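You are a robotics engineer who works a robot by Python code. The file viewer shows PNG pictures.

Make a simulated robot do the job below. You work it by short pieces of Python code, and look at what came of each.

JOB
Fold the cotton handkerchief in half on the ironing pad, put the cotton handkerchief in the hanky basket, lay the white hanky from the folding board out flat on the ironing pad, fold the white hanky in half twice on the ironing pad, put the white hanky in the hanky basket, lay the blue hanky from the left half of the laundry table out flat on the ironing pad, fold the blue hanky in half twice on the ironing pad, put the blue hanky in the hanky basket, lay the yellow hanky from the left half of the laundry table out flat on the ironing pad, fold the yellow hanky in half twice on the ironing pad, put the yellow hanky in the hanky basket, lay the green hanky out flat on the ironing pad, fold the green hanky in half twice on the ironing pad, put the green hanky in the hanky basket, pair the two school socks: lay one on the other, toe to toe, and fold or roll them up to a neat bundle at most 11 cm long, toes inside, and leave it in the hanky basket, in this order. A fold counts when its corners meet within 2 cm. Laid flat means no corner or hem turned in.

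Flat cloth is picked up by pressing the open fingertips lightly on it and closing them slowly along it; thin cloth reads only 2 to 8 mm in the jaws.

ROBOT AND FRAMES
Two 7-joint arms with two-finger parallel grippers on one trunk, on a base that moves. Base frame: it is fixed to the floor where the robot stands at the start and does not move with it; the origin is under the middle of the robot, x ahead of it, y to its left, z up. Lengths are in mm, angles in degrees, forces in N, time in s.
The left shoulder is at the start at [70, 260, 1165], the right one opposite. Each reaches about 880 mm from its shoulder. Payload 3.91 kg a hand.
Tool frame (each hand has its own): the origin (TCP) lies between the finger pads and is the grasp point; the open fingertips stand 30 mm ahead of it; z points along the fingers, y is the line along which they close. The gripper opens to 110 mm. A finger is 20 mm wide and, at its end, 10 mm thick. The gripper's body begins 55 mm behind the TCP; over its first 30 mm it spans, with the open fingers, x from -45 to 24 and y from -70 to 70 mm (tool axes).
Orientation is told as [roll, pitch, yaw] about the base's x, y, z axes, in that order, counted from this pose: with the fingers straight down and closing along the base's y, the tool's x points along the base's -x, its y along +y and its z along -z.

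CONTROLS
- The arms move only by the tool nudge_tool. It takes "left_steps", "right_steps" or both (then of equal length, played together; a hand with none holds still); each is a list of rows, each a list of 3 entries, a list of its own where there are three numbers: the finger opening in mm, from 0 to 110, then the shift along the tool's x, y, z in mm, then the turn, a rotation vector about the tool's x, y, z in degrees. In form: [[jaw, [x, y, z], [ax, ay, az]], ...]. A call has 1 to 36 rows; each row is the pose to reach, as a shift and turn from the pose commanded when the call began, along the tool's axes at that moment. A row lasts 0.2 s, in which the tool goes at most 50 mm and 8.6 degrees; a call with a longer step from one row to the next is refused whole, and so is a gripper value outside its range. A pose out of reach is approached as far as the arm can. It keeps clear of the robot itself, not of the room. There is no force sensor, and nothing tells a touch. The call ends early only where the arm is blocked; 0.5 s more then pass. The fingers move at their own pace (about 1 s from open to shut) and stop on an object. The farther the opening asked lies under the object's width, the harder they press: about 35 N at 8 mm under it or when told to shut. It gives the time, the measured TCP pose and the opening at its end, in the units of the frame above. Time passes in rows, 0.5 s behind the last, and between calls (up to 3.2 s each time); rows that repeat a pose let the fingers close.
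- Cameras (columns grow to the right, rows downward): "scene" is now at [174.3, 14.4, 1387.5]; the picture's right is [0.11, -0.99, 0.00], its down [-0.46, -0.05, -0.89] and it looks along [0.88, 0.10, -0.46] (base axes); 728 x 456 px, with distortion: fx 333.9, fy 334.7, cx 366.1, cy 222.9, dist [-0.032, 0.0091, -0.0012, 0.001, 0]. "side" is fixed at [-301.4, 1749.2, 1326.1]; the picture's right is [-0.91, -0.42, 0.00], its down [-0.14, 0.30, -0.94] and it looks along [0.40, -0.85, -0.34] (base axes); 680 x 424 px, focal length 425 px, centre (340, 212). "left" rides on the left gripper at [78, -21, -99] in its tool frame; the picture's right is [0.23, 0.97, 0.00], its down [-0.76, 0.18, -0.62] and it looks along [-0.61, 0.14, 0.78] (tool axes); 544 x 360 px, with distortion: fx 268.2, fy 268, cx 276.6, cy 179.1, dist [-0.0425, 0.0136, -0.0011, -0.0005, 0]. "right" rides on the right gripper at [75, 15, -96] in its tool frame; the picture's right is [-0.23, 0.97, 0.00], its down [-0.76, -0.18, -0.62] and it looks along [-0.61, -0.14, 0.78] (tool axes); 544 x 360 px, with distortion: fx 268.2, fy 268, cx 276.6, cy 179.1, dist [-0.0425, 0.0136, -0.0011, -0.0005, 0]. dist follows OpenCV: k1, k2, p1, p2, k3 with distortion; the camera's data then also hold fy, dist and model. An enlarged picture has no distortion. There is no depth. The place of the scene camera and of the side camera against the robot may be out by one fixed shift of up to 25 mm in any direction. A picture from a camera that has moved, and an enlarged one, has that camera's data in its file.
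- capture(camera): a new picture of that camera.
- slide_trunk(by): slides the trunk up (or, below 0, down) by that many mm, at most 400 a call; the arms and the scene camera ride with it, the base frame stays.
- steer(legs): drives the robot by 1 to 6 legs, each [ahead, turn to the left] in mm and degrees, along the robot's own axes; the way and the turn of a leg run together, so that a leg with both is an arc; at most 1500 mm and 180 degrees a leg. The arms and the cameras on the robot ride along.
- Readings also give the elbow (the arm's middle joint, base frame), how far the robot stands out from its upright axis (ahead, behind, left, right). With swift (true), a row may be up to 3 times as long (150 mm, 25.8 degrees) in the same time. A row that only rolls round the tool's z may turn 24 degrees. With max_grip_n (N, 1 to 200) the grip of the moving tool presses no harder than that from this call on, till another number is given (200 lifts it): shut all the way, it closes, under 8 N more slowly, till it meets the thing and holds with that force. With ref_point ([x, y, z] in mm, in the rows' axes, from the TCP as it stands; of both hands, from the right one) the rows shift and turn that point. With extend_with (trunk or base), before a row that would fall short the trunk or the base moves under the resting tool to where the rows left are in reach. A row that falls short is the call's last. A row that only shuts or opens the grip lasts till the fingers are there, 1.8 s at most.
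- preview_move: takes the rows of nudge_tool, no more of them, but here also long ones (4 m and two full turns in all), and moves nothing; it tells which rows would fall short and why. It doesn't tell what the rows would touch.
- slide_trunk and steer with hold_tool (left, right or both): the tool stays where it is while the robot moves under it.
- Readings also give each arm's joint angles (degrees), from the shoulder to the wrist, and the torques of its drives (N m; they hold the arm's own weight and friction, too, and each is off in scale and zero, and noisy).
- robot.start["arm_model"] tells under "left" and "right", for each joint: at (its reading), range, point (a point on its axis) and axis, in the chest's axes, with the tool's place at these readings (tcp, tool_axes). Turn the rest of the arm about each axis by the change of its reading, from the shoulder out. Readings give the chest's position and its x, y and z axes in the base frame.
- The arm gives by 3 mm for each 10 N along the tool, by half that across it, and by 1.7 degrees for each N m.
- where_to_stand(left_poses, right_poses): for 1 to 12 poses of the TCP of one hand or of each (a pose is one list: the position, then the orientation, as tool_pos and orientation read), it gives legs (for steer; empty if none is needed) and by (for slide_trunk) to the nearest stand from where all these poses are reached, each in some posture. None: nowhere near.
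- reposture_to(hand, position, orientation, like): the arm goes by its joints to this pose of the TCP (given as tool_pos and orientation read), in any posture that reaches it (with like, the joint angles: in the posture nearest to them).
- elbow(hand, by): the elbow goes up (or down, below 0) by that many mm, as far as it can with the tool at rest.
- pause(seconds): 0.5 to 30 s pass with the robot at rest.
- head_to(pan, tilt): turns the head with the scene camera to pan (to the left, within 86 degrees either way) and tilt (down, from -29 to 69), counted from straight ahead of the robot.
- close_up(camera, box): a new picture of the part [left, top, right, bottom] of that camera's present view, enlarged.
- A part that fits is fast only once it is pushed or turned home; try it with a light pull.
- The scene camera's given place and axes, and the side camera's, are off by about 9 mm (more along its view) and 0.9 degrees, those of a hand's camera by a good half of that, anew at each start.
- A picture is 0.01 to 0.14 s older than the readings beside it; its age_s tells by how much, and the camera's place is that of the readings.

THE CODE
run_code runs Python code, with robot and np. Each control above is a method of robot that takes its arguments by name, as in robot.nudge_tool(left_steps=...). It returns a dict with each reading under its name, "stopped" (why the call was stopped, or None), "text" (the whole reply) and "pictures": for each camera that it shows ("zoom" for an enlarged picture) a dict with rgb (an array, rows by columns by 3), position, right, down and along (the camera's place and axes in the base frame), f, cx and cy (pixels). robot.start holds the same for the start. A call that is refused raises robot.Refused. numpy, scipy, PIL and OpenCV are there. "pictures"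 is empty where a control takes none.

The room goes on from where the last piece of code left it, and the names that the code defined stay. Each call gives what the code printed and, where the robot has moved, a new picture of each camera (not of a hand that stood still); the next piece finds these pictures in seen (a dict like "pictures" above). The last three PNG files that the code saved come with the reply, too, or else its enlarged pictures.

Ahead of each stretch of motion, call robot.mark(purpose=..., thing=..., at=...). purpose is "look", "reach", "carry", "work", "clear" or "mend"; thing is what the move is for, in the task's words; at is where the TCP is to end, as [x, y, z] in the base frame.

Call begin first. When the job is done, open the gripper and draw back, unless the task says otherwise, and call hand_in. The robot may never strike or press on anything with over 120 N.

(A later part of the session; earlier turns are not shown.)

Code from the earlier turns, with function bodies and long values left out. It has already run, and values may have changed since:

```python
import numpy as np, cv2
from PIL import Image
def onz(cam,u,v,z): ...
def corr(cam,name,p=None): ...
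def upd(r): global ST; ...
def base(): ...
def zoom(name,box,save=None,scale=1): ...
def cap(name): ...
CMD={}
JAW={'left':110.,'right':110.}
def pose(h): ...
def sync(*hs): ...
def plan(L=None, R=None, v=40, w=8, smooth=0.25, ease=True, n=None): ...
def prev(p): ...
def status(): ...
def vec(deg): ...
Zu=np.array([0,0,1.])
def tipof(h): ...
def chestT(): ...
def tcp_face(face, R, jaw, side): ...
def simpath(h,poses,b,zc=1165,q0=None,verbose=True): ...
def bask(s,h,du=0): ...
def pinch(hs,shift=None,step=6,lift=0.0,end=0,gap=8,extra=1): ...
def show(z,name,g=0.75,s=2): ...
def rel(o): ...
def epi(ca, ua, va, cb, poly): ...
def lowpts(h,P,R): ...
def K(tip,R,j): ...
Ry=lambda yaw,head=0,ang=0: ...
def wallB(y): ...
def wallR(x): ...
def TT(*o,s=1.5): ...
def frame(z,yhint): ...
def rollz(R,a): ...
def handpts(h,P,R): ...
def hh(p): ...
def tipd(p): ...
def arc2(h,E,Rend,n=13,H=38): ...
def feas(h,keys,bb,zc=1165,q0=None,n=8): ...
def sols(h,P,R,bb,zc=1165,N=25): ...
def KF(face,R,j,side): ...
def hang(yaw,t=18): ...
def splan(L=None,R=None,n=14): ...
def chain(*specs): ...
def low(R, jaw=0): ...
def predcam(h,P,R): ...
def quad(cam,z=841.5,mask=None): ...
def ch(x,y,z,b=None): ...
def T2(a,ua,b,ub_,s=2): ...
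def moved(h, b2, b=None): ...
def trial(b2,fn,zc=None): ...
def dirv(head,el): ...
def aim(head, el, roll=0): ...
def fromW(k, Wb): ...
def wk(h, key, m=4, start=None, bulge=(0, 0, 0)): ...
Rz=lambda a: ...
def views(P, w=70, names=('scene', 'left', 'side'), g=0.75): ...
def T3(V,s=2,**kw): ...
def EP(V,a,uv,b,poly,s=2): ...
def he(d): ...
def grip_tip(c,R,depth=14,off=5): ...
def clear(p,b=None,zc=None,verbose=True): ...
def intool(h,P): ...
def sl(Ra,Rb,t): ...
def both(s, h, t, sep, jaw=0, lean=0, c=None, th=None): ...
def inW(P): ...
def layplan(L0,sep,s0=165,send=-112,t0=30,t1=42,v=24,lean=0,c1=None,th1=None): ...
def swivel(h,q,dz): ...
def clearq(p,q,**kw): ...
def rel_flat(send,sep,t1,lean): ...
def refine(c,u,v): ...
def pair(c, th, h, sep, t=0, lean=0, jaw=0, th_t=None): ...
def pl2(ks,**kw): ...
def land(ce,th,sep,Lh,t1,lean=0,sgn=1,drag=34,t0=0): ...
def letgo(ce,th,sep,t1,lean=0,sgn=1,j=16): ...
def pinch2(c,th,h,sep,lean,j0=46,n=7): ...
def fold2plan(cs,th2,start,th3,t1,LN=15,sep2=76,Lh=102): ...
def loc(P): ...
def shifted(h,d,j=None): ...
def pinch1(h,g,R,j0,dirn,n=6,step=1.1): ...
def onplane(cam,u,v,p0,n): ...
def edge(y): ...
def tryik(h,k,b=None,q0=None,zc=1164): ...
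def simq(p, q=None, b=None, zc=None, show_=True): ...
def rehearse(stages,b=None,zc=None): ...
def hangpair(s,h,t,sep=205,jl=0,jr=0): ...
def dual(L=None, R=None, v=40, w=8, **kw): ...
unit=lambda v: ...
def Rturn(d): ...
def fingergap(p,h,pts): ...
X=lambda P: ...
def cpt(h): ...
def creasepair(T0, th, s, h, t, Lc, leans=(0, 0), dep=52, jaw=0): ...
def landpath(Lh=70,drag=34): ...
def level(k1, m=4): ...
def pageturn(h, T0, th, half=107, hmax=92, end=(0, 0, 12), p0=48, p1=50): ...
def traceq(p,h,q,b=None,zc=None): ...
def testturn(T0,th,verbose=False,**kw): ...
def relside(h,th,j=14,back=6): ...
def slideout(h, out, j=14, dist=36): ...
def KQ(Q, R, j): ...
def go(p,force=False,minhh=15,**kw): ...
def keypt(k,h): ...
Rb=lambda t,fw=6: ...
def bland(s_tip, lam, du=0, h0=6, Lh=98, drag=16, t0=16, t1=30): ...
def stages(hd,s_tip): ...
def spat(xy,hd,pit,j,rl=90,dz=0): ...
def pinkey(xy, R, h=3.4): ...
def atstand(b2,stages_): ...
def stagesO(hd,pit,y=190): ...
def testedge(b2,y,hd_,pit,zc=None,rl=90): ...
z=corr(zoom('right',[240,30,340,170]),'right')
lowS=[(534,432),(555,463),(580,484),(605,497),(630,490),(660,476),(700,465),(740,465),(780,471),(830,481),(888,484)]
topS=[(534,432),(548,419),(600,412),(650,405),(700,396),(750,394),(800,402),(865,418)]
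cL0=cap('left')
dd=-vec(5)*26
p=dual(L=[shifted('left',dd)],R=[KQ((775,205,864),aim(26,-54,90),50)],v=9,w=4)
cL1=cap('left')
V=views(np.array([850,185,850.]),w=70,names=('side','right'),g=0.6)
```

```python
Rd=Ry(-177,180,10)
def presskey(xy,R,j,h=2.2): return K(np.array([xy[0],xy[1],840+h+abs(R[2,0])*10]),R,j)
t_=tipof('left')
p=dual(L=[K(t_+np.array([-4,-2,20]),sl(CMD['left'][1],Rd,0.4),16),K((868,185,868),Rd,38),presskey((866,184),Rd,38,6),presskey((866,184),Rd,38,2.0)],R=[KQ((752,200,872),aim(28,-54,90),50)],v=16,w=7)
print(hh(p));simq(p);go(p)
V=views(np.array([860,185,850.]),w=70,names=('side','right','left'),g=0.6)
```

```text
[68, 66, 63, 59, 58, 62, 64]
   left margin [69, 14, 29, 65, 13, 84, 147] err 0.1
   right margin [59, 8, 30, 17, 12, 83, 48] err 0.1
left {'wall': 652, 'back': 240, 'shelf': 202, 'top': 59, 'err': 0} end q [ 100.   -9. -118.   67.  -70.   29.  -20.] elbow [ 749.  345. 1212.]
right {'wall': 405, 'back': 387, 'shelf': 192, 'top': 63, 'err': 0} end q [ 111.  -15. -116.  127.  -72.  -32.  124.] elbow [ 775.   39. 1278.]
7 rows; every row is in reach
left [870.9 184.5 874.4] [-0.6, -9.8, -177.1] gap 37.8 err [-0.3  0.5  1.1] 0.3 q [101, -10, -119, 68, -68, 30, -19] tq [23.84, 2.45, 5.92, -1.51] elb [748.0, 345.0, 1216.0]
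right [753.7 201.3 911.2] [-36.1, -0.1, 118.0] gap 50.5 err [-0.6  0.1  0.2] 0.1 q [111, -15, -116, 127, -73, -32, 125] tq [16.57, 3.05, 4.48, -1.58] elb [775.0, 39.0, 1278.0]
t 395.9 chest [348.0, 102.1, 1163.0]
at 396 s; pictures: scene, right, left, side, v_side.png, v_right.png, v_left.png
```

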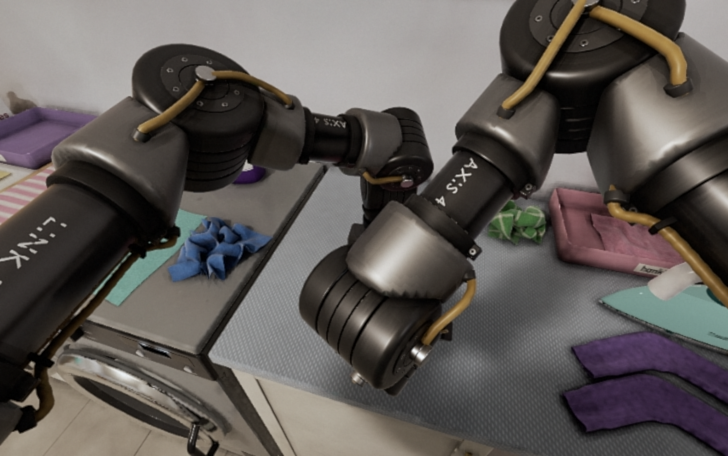

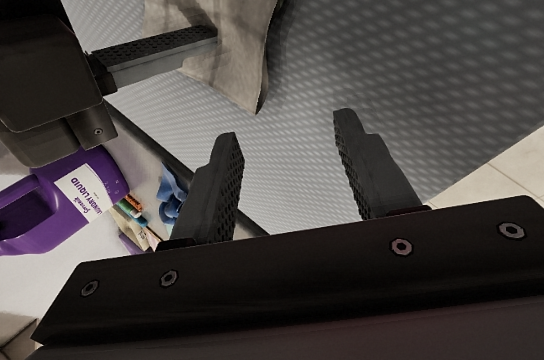

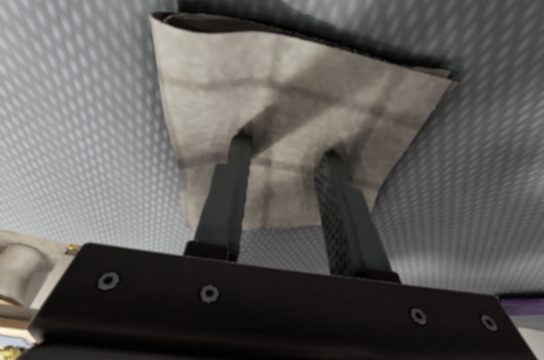

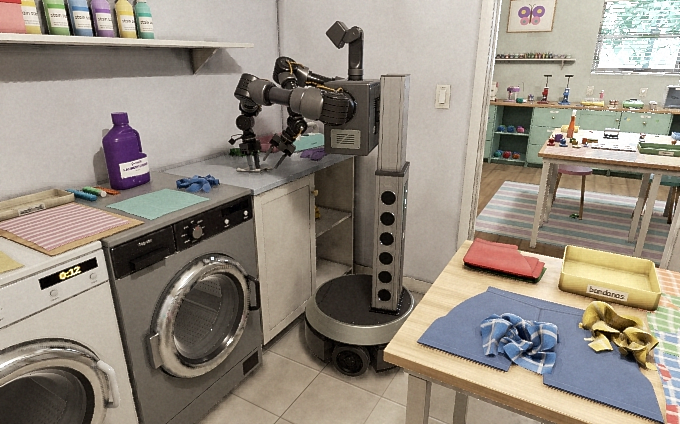

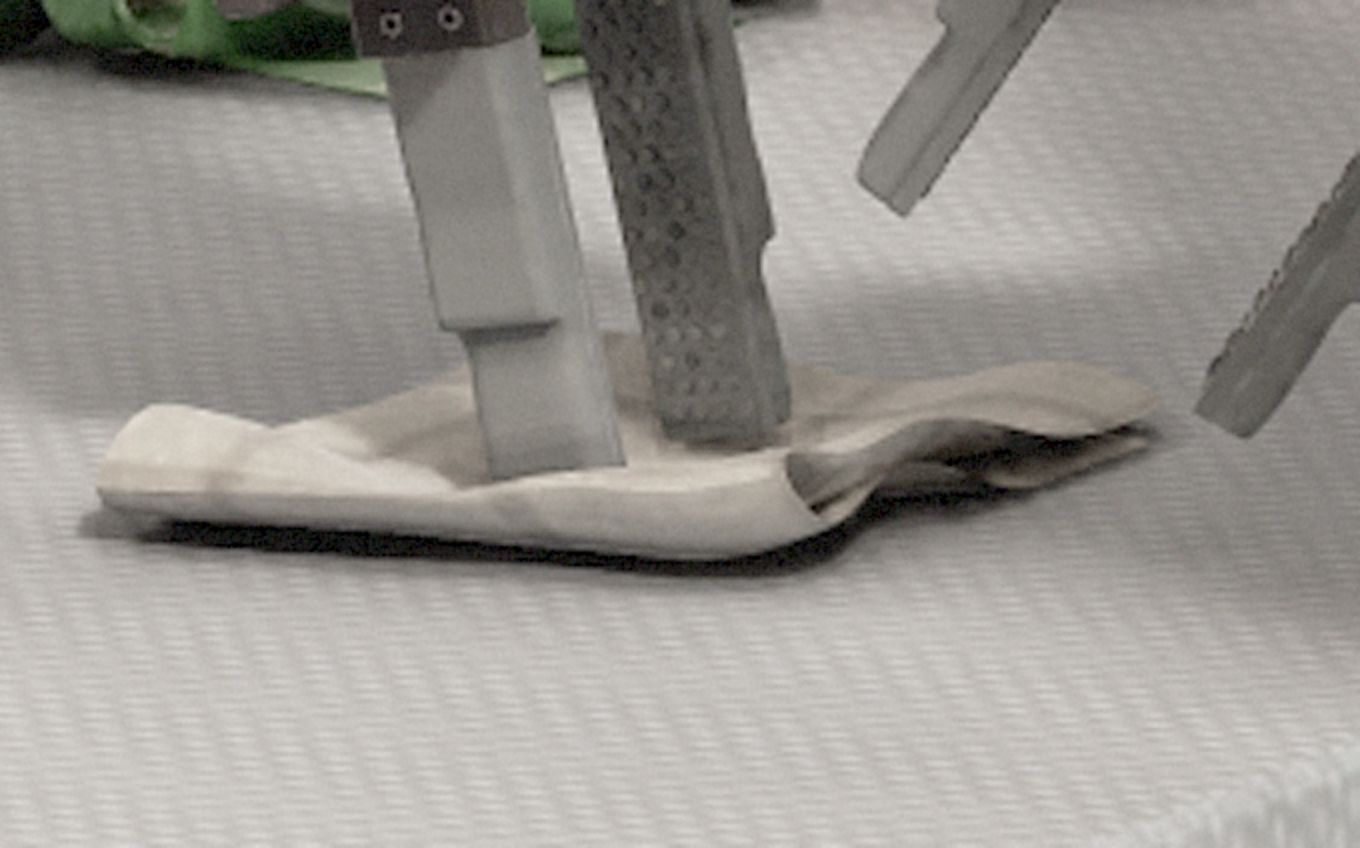

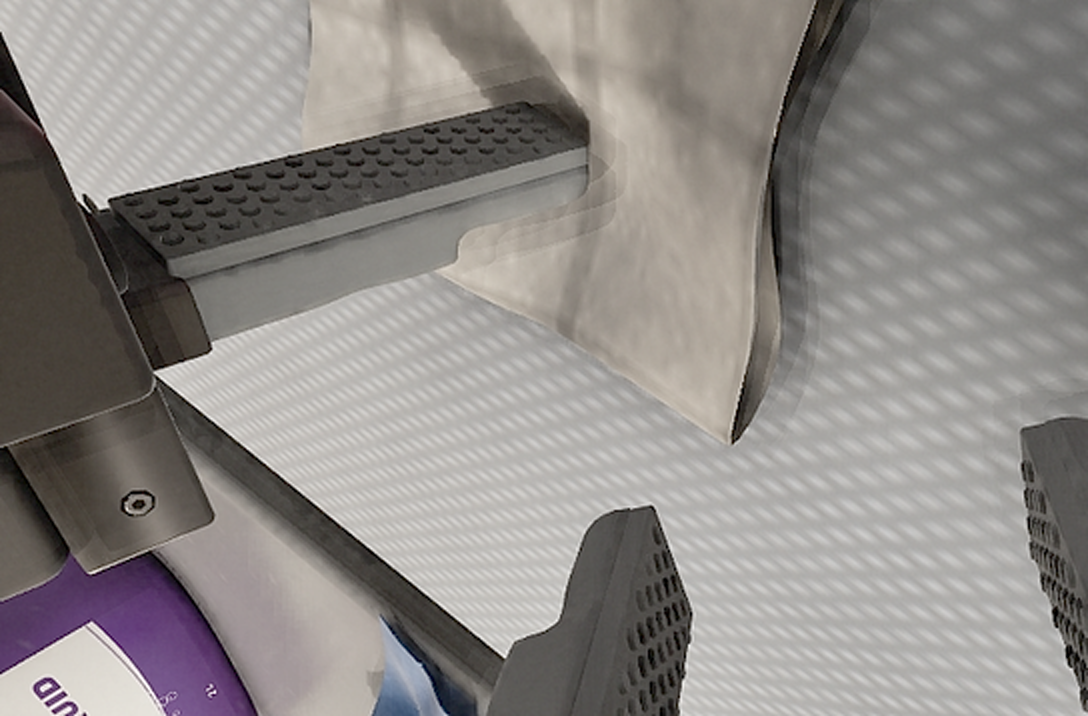

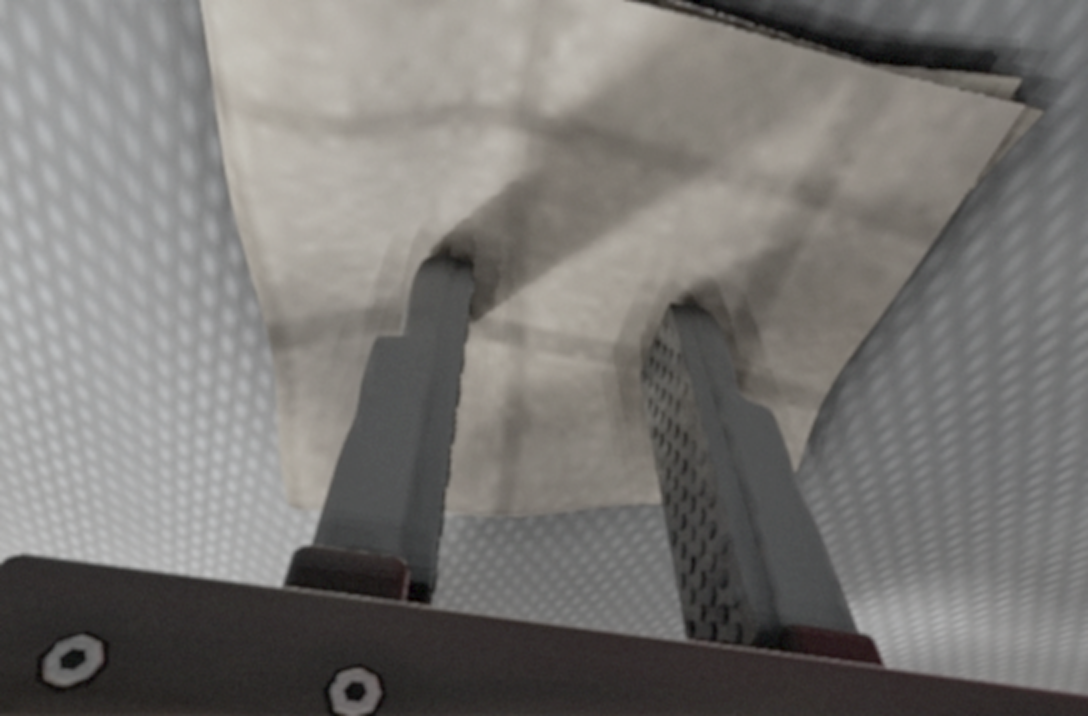

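```python
cL0=corr(zoom('left',[130,0,480,230]),'left')
sv={h:(CMD[h][0]-pose(h)[0],CMD[h][1]@pose(h)[1].T) for h in CMD}
upd(robot.steer(legs=[[-75,0]]));sync();status();print(base())
cL1=corr(zoom('left',[130,0,480,230]),'left')
Image.fromarray(np.vstack([cv2.resize(np.clip((c['rgb'][:230]/255.)**0.6*255,0,255).astype(np.uint8),None,fx=2,fy=2,interpolation=cv2.INTER_CUBIC) for c in(cL0,cL1)])).save('v_cmp.png')
V=views(np.array([786,172,850.]),w=70,names=('side',),g=0.6)
```

```text
left [797.1 171.8 874.3] [-0.5, -9.8, -177.1] gap 37.9 err [0. 0. 0.] 0.0 q [101, -9, -119, 69, -68, 30, -19] tq [23.78, 1.01, 5.81, -1.81] elb [674.0, 333.0, 1216.0]
right [680.1 188.6 911.2] [-36.1, 0.0, 118.0] gap 50.5 err [0. 0. 0.] 0.0 q [111, -15, -116, 127, -73, -32, 125] tq [17.33, 3.51, 4.78, -0.99] elb [701.0, 27.0, 1277.0]
t 398.9 chest [274.1, 89.5, 1162.9]
[274.1         89.5          9.78727424]
at 399 s; pictures: scene, right, left, side, v_cmp.png, v_side.png
```

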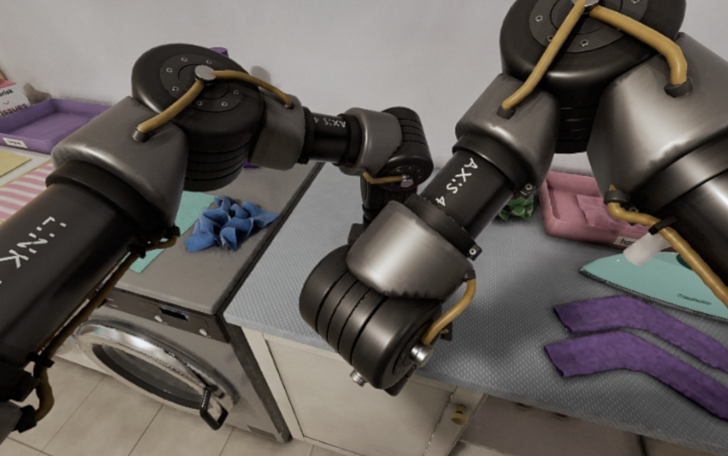

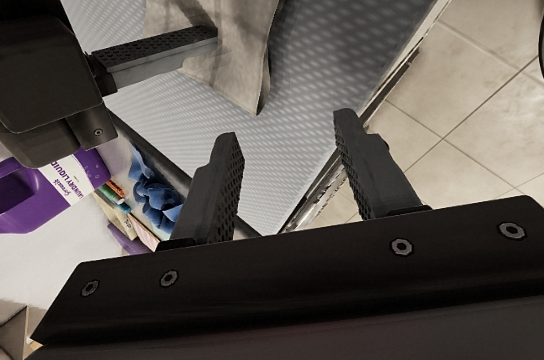

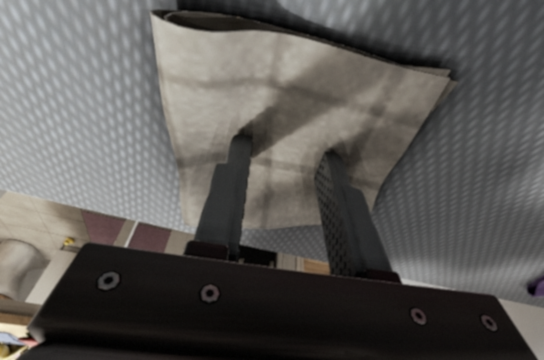

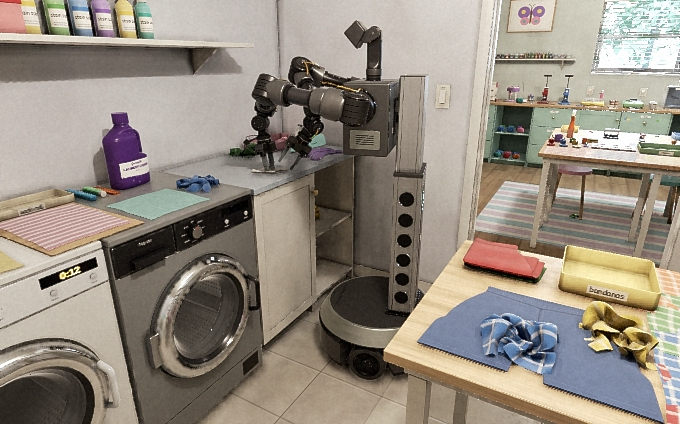

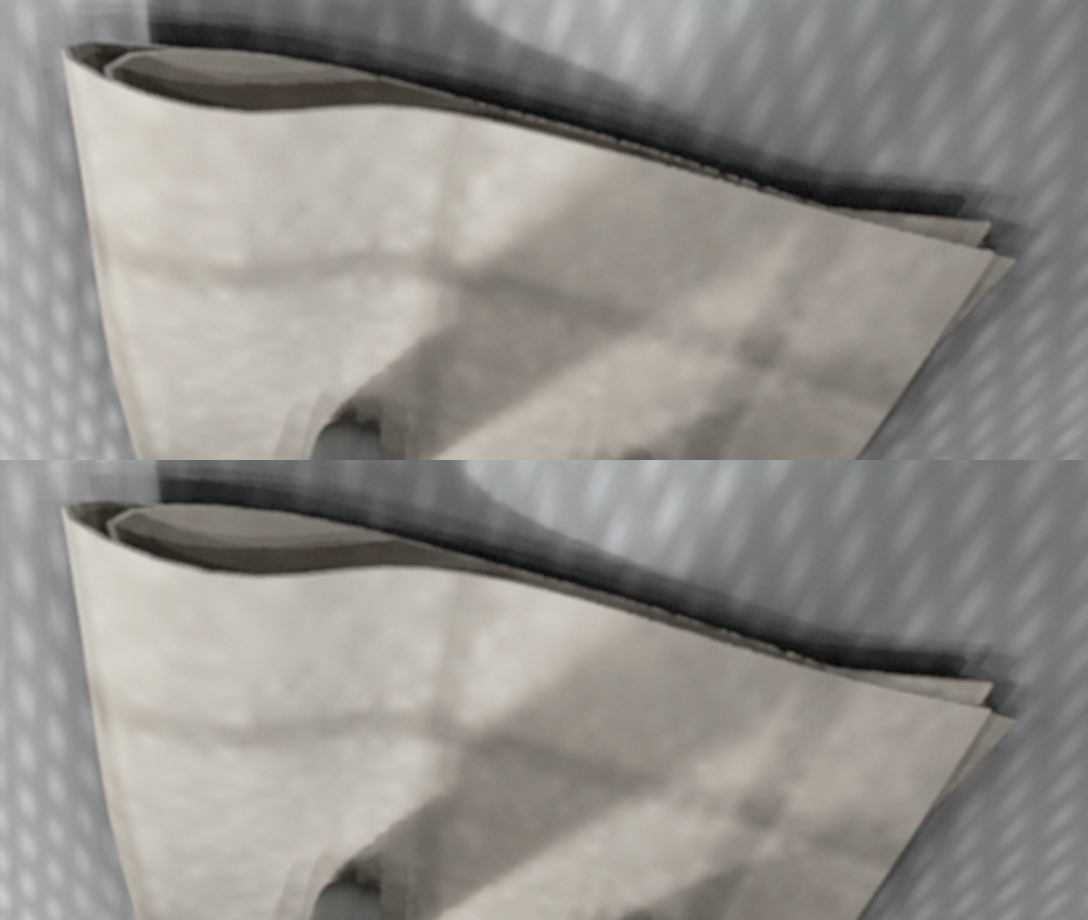

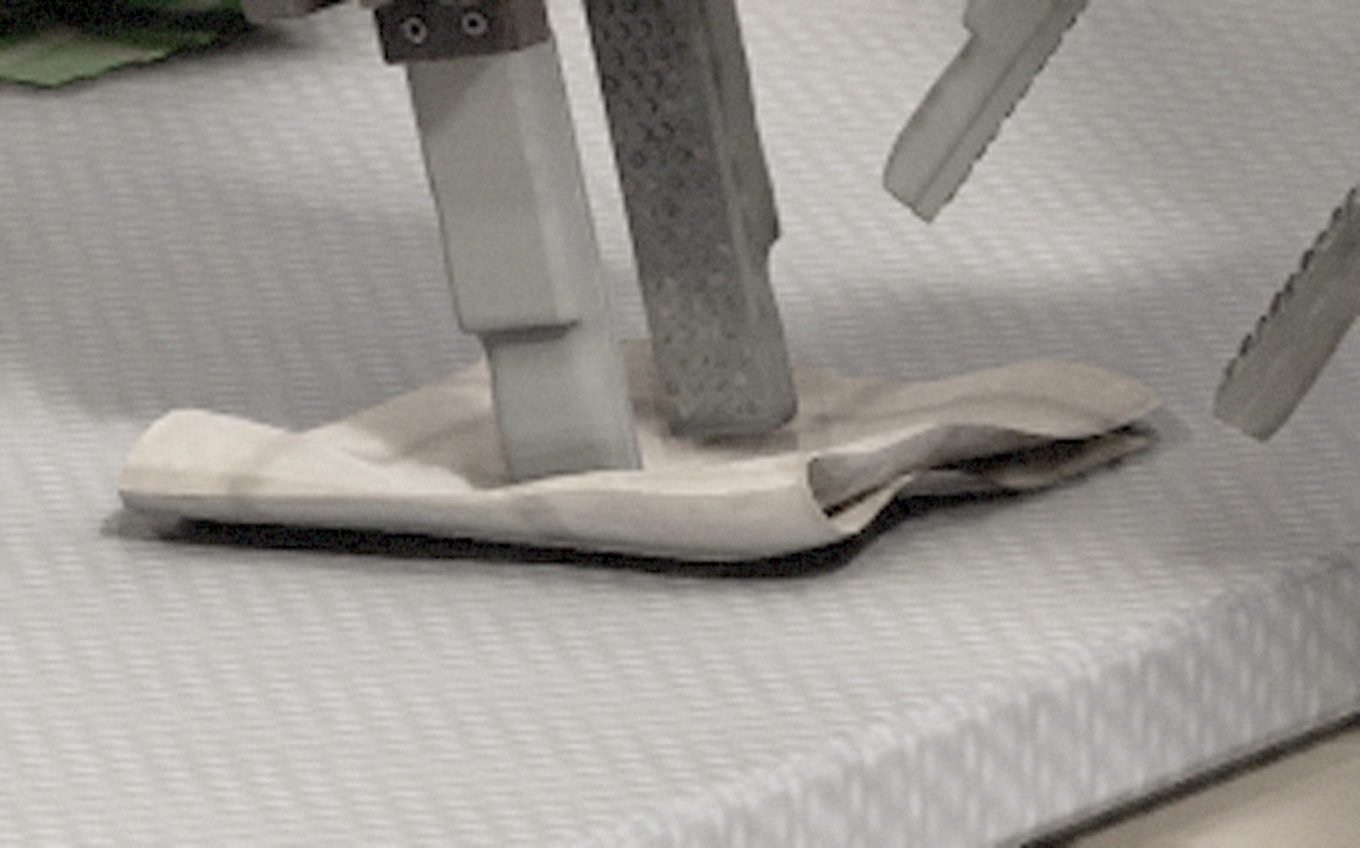

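```python
upd(robot.steer(legs=[[-100,0]]));sync()
for h in CMD: CMD[h]=(CMD[h][0]+sv[h][0],sv[h][1]@CMD[h][1])
status();print(base())
V=views(np.array([660,155,845.]),w=75,names=('side','right','left'),g=0.6)
```

```text
left [698.7 154.7 874.9] [-0.6, -9.8, -177.1] gap 37.9 err [-0.3  0.5  1.1] 0.3 q [101, -9, -119, 68, -68, 30, -19] tq [24.35, 1.81, 5.62, -1.65] elb [577.0, 316.0, 1216.0]
right [581.8 171.6 911.7] [-36.1, 0.0, 118.0] gap 50.5 err [-0.6  0.1  0.2] 0.1 q [111, -15, -116, 127, -73, -32, 125] tq [17.22, 3.4, 4.7, -0.94] elb [604.0, 10.0, 1277.0]
t 402.9 chest [175.7, 72.4, 1162.9]
[175.7         72.4          9.78162827]
at 403 s; pictures: scene, right, left, side, v_side.png, v_right.png, v_left.png
```

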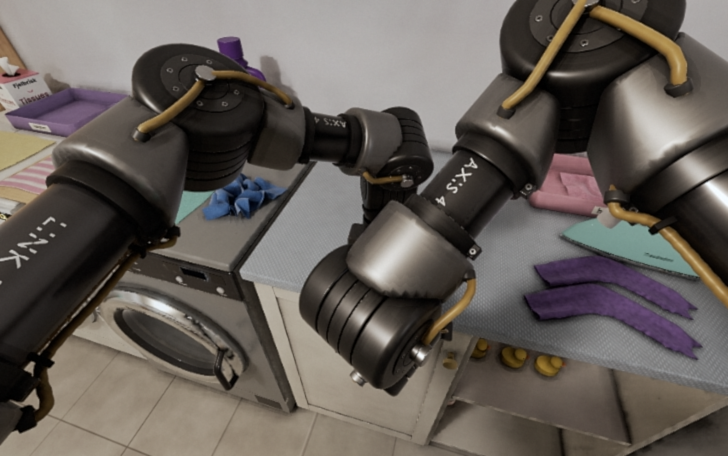

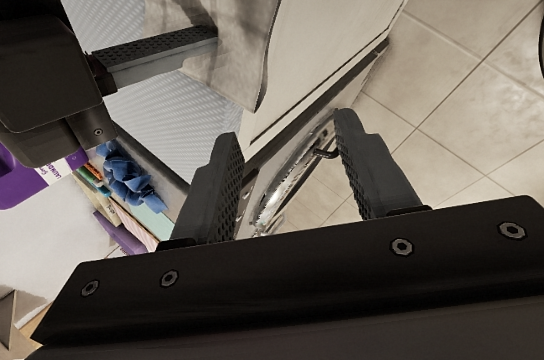

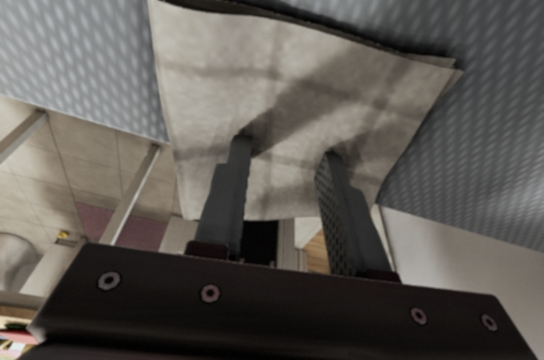

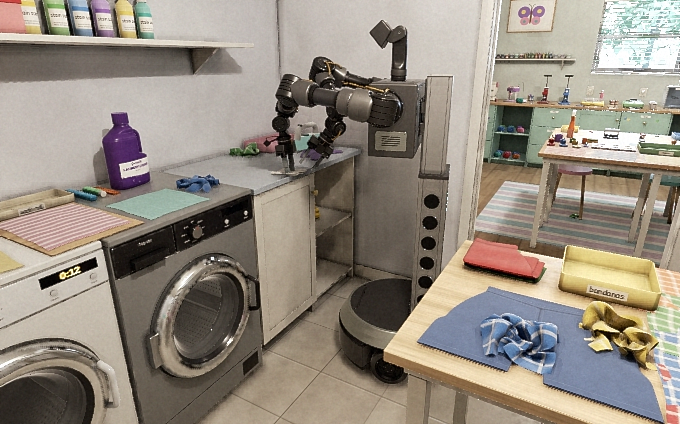

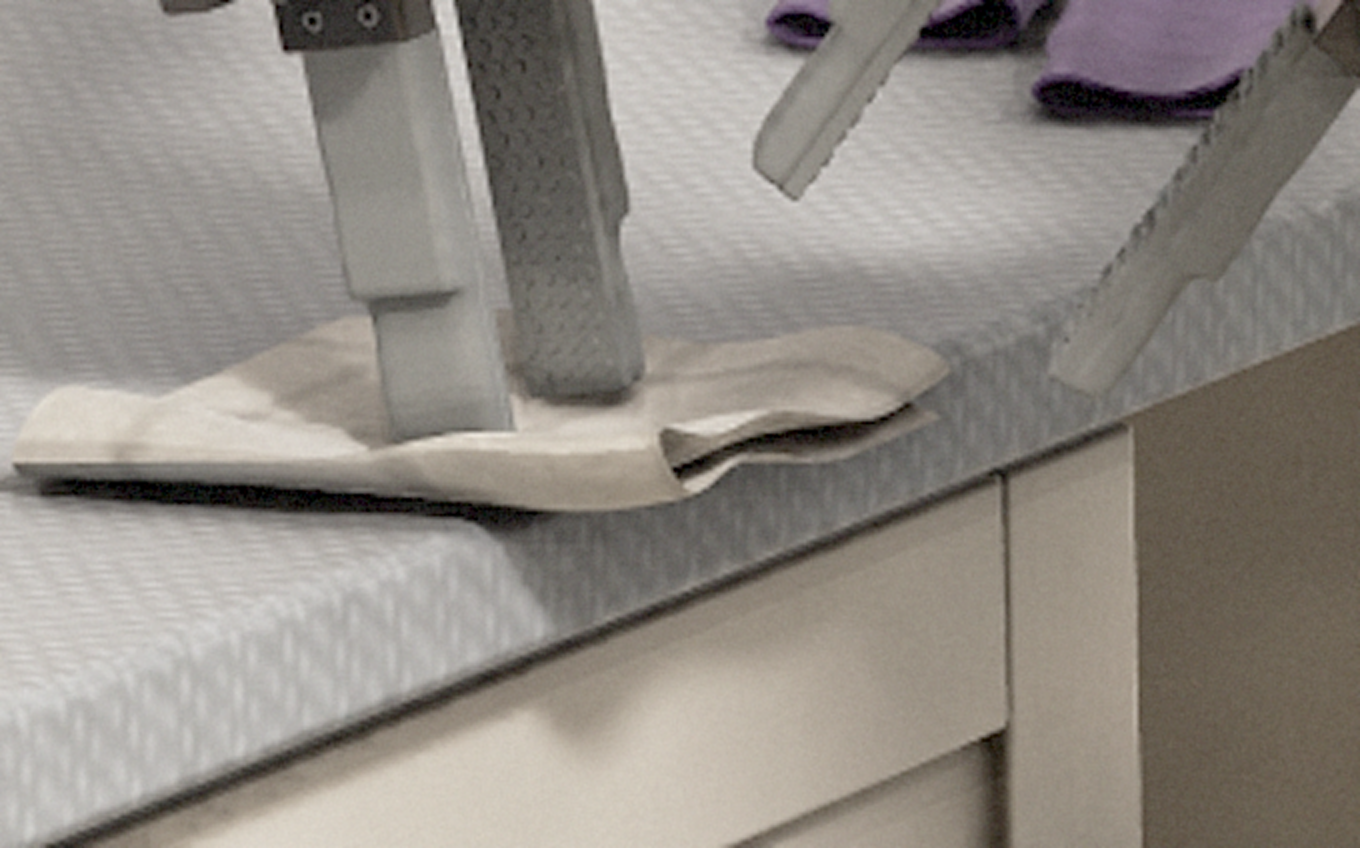

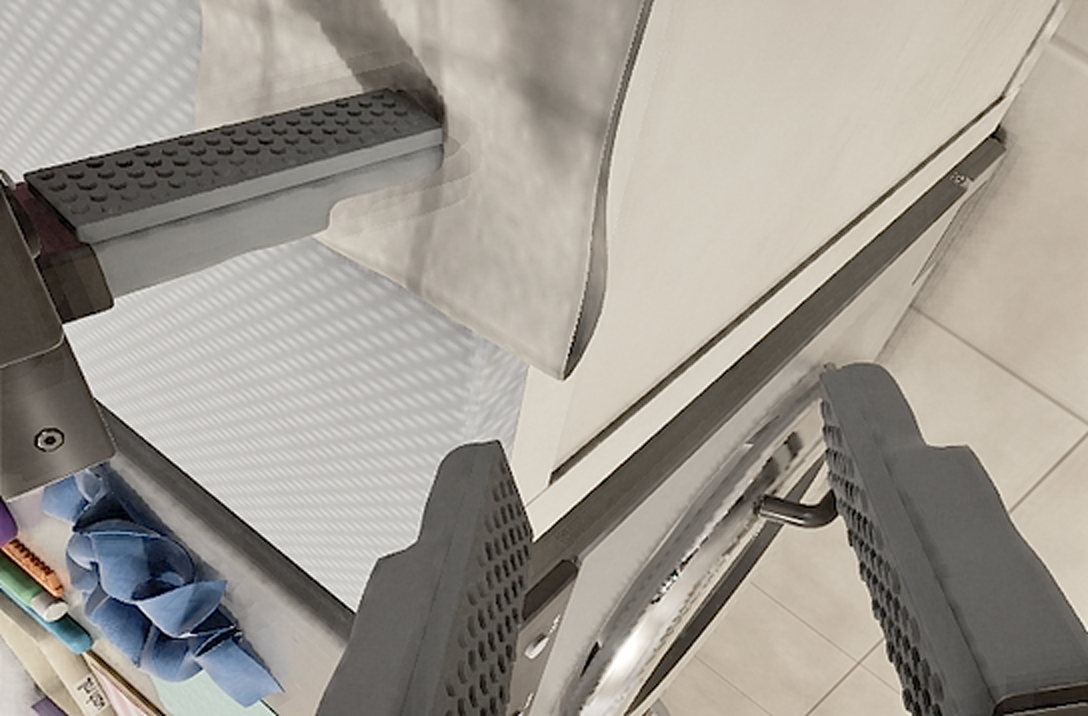

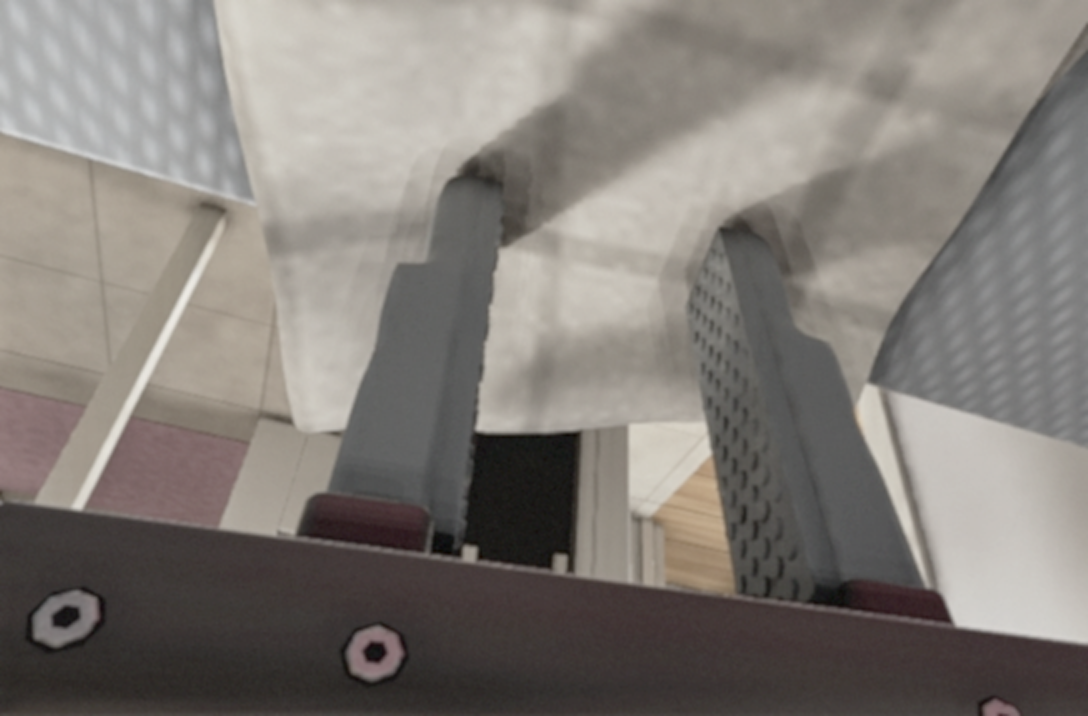

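```python
lowS=[(660,435),(672,470),(688,494),(710,487),(740,463),(775,461),(810,462),(850,452),(890,436),(935,415)]
topS=[(660,430),(685,437),(715,434),(745,422),(780,413),(820,414),(860,421),(890,413),(920,394),(950,372)]
for uv in[(590,345),(604,290),(607,230),(608,180),(622,110),(638,50),(652,2)]: print('low',uv,EP(V,'right',uv,'side',lowS))
for uv in[(566,378),(578,320),(590,240),(598,170),(615,100),(632,40),(645,2)]: print('top',uv,EP(V,'right',uv,'side',topS))
print('pad edge',[onz(V['left'],u_/2,v_/2,838).round(1) for u_,v_ in((20,137),(240,200),(890,388),(1080,440))],edge(155))
```

```text
low (590, 345) (array([638. , 200.1, 851.2]), np.float64(0.3))
low (604, 290) (array([639.6, 189.4, 846.5]), np.float64(0.1))
low (607, 230) (array([640.8, 175.9, 847.3]), np.float64(0.2))
low (608, 180) (array([643.3, 167.4, 845.8]), np.float64(0.3))
low (622, 110) (array([644.3, 155.5, 843.2]), np.float64(0.5))
low (638, 50) (array([644.6, 146.2, 840.5]), np.float64(0.3))
low (652, 2) (array([643.9, 138.6, 839.8]), np.float64(0.2))
top (566, 378) (array([637.1, 203.4, 860.1]), np.float64(0.1))
top (578, 320) (array([638.5, 191. , 856.7]), np.float64(0.3))
top (590, 240) (array([639.5, 174.1, 855. ]), np.float64(0.2))
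top (598, 170) (array([641.2, 161.8, 853.1]), np.float64(0.3))
top (615, 100) (array([641.5, 150.5, 850.5]), np.float64(0.6))
top (632, 40) (array([641.3, 141.4, 848.4]), np.float64(0.6))
top (645, 2) (array([641.2, 136.2, 846.5]), np.float64(0.3))
pad edge [array([681.1, 258.2, 838. ]), array([678.1, 220.3, 838. ]), array([666.2,  75.1, 838. ]), array([662.7,  20.6, 838. ])] 677.33
at 403 s; pictures: none, as the robot has not moved
```

```python
hd=22;pit=34;Rk=aim(hd,-pit,90);f=Rk[:,2]
E0=np.array([644.5,149,842.])          # lower crease at the grip
Q0=E0+22*f
ks=[KQ((612,138,842),aim(hd+3,-46,90),48),KQ(Q0+np.array([-22,-8,-8]),Rk,42),KQ(Q0+np.array([-2,0,-6]),Rk,36),KQ(Q0,Rk,30),KQ(Q0+np.array([1.5,0,10]),Rk,26),KQ(Q0+np.array([6,0,21]),Rk,22)]
p=plan(R=ks,v=13,w=6,smooth=0.15)
print(Q0,hh(p));simq(p)
robot.mark(purpose='reach',thing='white hanky (folded): grip its overhanging edge',at=p['right'][-1][0].tolist())
clear(p);prev(p)
```

```text
[661.41074555 155.8323847  829.69775612] [62, 57, 52, 47, 43, 34, 25, 13, 6, 4, 4]
   right margin [60, 0, 10, 15, 0, 59, 24] err 15.3
right {'wall': 366, 'back': 565, 'shelf': 361, 'top': 67, 'err': 15} end q [ 104.  -23. -136.  121.  -84.  -54.  148.] elbow [ 592.   49. 1222.]
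11 rows; right hand would fall short: row 6, 7, 8, 9, 10, 11 (row 6: joint 2, 5 at its end (1 is at the shoulder); short by 4.0 mm and 2.0 degrees; another posture of the arm reaches the last pose; with extend_with the robot looks for a place from which the rows are in reach)
at 403 s; pictures: scene, side
```

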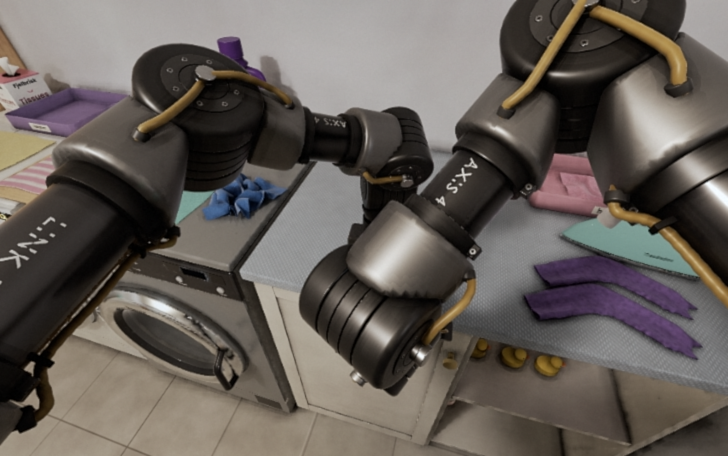

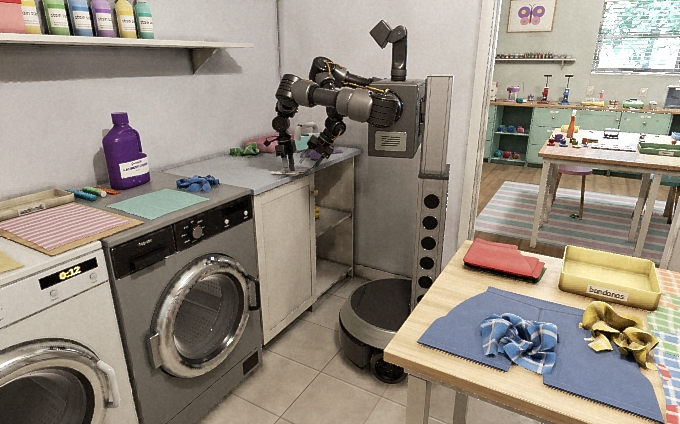

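```python
hd=26;pit=41;Rk=aim(hd,-pit,90);f=Rk[:,2]
E0=np.array([644.5,143,840.5]);Q0=E0+23*f
ks=[KQ((612,132,842),aim(hd+2,-49,90),48),KQ(Q0+np.array([-22,-9,-7]),Rk,42),KQ(Q0+np.array([-2,0,-6]),Rk,36),KQ(Q0,Rk,30),KQ(Q0+np.array([1.5,0,11]),Rk,26),KQ(Q0+np.array([6,0,23]),Rk,20)]
p=plan(R=ks,v=13,w=6,smooth=0.15)
def fingerpts(P,R,j): return np.array([P+R@np.array([x,s*(j/2+t),z]) for s in(-1,1) for x in(-10,0,10) for t in(0,5,10) for z in(30,20,10,0,-10,-25,-40,-55)])
def ff(p): 
    n=len(next(iter(p.values())));o=[]
    for i in range(n):
        A,B=[fingerpts(*(p[h][i] if h in p else (*CMD[h],JAW[h]))) for h in('left','right')];o.append(round(np.linalg.norm(A[:,None]-B[None],axis=2).min()))
    return o
print(Q0,hh(p),ff(p));simq(p)
go(p,minhh=-10)
V=views(np.array([660,150,850.]),w=60,names=('side','right','left'),g=0.6)
```

```text
[660.10155498 150.6093868  825.41064233] [62, 57, 50, 45, 40, 36, 31, 23, 12, 6, 4, 4] [61, 54, 48, 45, 37, 29, 23, 18, 7, 8, 8, 10]
   right margin [60, 6, 14, 15, 6, 59, 37] err 0.4
right {'wall': 357, 'back': 543, 'shelf': 349, 'top': 60, 'err': 0} end q [ 104.  -12. -129.  123.  -73.  -53.  125.] elbow [ 624.   -8. 1231.]
12 rows; every row is in reach
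left [700.  154.8 874.5] [-0.6, -9.9, -177.1] gap 37.9 err [1.  0.6 0.7] 0.2 q [101, -9, -119, 68, -68, 30, -19] tq [25.35, 2.01, 5.62, -1.68] elb [577.0, 316.0, 1216.0]
right [652.8 144.  874.5] [-49.0, -0.1, 116.0] gap 19.6 err [ 1.2  0.4 -1.1] 0.1 q [104, -12, -129, 123, -73, -54, 125] tq [18.74, 2.08, 4.49, -0.42] elb [626.0, -8.0, 1230.0]
t 406.0 chest [177.4, 72.5, 1162.8]
at 406 s; pictures: scene, right, side, v_side.png, v_right.png, v_left.png
```

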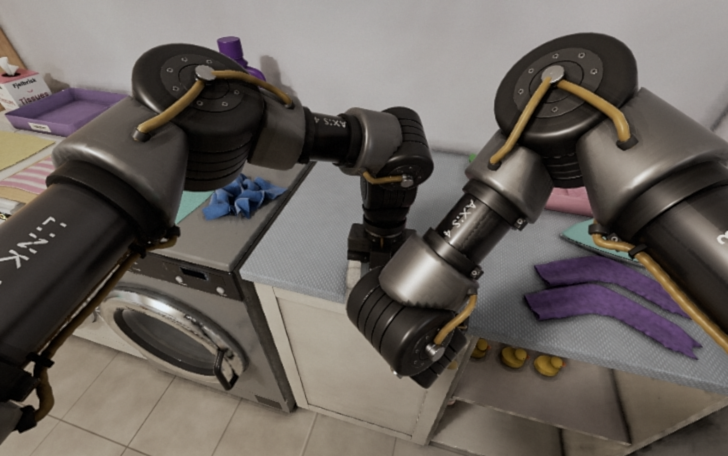

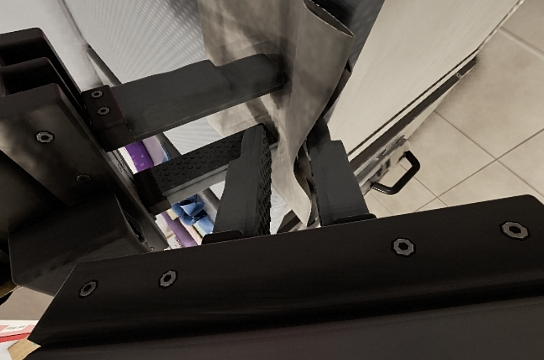

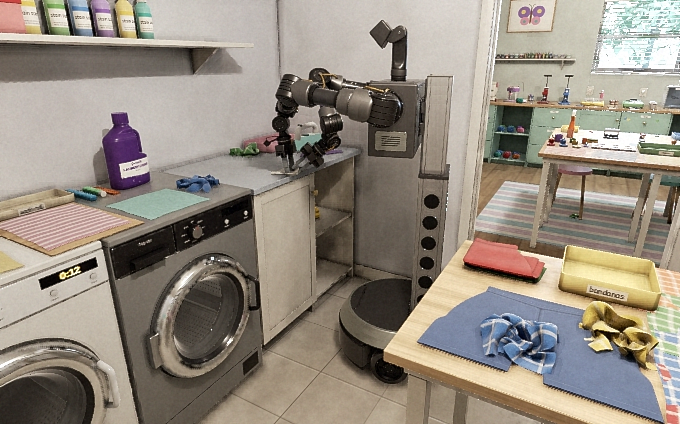

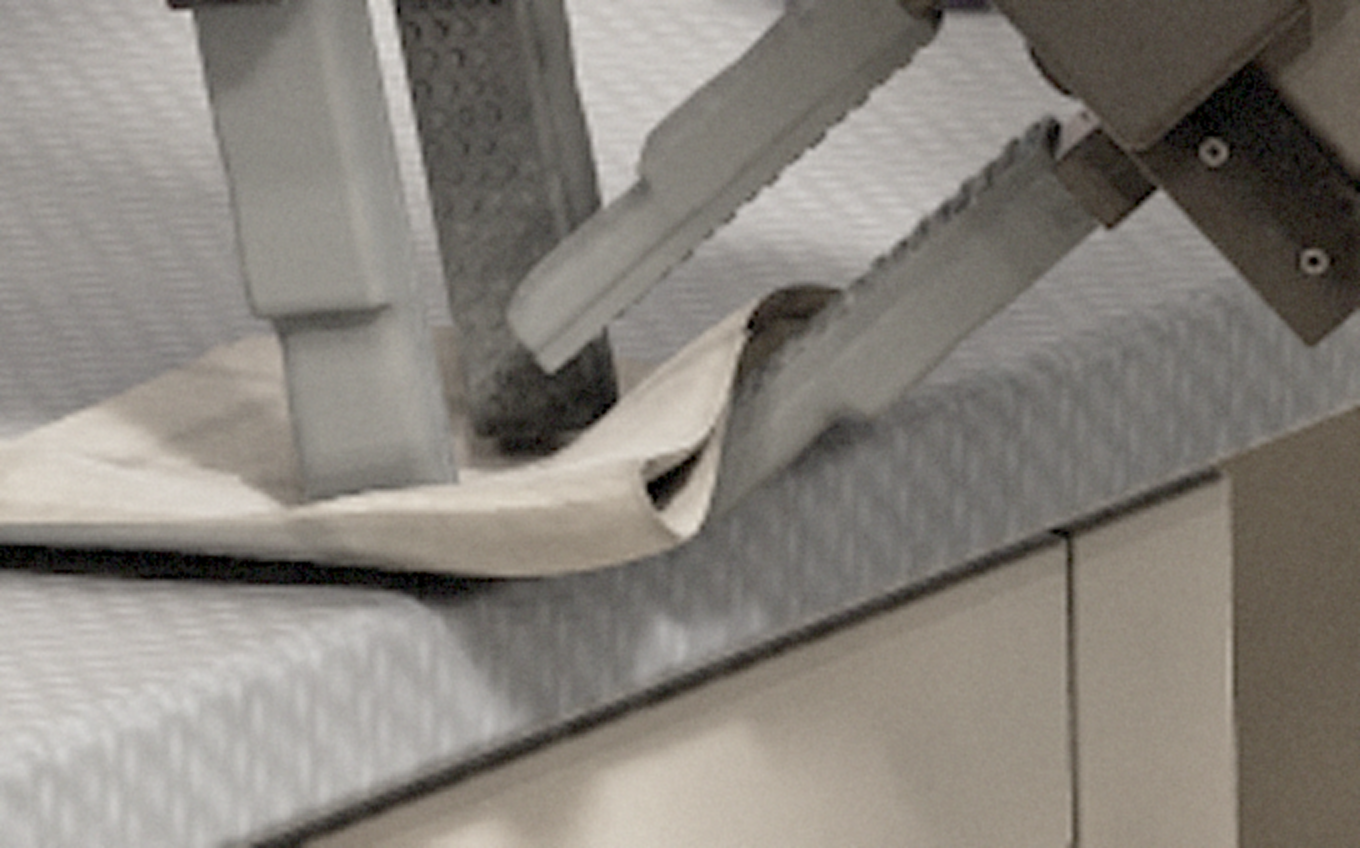

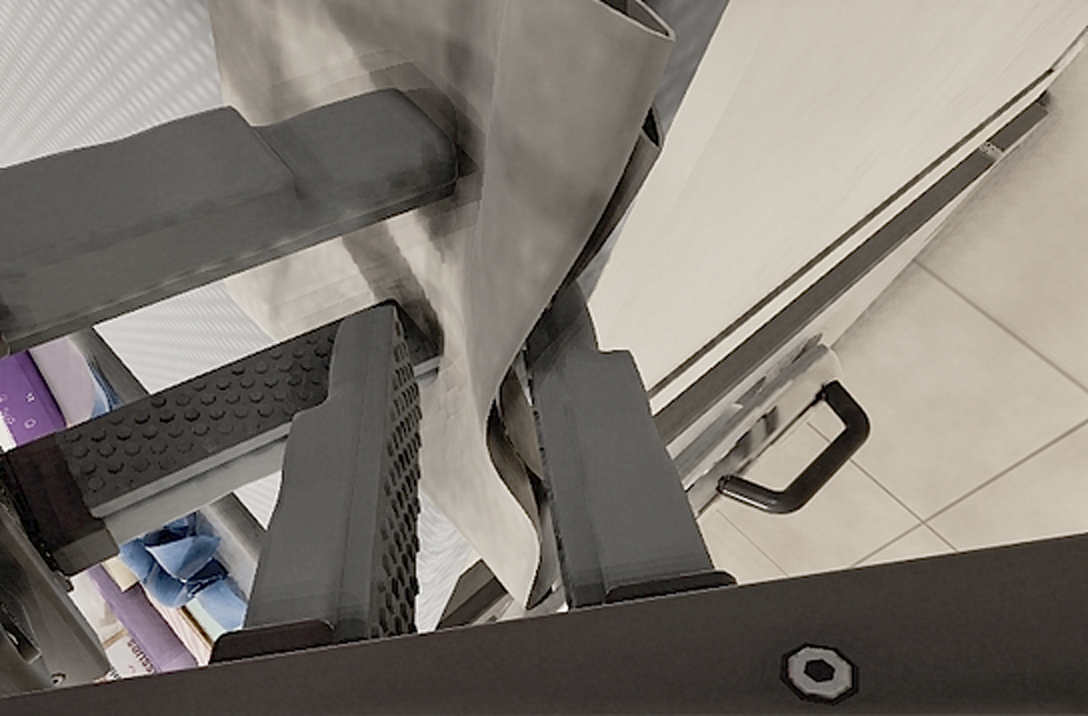

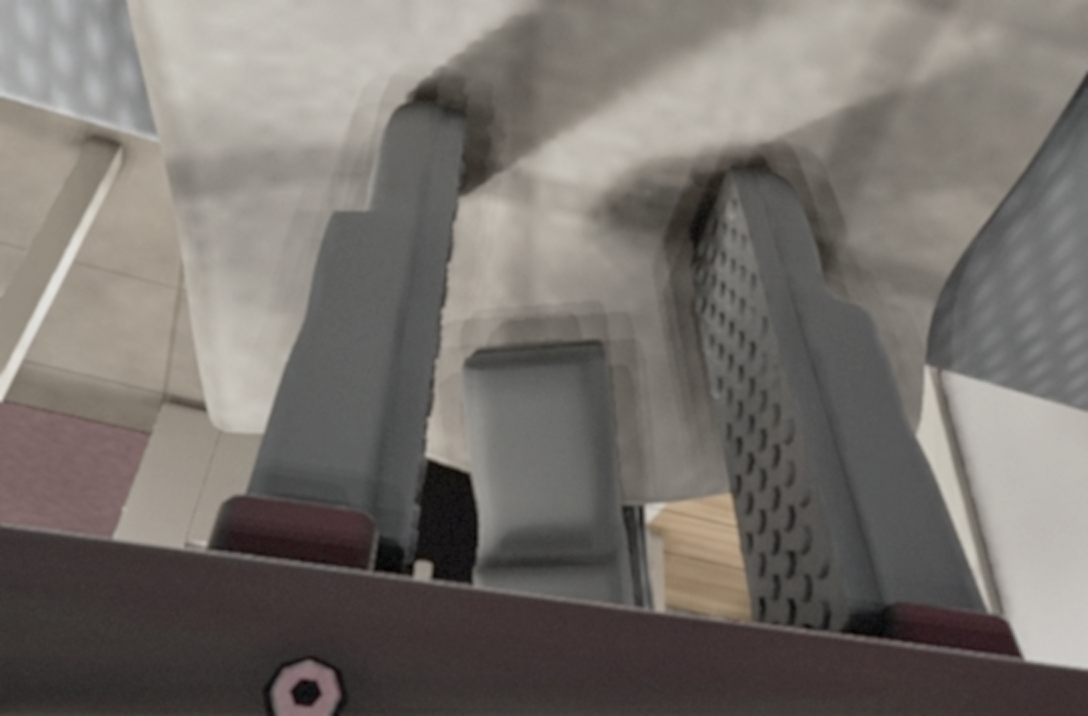

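```python
P_,R_=CMD['right'];bk=-vec(hd)
rows=[(P_+bk*3-Zu*1,R_,8),(P_+bk*6-Zu*3,R_,0),(P_+bk*6-Zu*3,R_,0)]
tl=tipof('left');RLp=Ry(-130,-40,18)
p=chain(lambda:{'right':rows},lambda:plan(L=[K(tl+np.array([14,6,30]),Rd,38),K((735,250,950),sl(Rd,RLp,0.5),38),K((680,380,1020),RLp,38)],v=45))
print(hh(p),ff(p));go(p,minhh=-10)
V=views(np.array([680,150,850.]),w=70,names=('side','right'),g=0.6)
```

```text
[6, 9, 9, 22, 45, 68, 97, 123, 146, 175, 201, 213] [14, 15, 15, 20, 49, 80, 113, 144, 176, 211, 242, 255]
right {'wall': 361, 'back': 544, 'shelf': 352, 'top': 75, 'err': 0} end q [ 104.  -14. -130.  124.  -75.  -54.  129.] elbow [6.220e+02 1.000e+00 1.228e+03]
left {'wall': 608, 'back': 418, 'shelf': 307, 'top': 79, 'err': 0} end q [ 115.   40. -101.  109.  -72.   14.   22.] elbow [ 441.  607. 1290.]
12 rows; every row is in reach
left [ 674.4  387.  1049.3] [18.1, 0.1, -130.3] gap 37.9 err [1.5 1.  0.8] 0.3 q [115, 40, -101, 108, -72, 14, 21] tq [21.14, -2.93, 8.47, -2.33] elb [441.0, 607.0, 1290.0]
right [647.5 141.6 873. ] [-49.2, -0.3, 116.2] gap 2.8 err [1.2 0.7 0.4] 0.4 q [103, -14, -130, 124, -75, -54, 129] tq [17.28, 1.81, 3.8, -0.04] elb [623.0, -1.0, 1228.0]
t 409.0 chest [177.4, 72.7, 1163.1]
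at 409 s; pictures: scene, right, left, side, v_side.png, v_right.png
```

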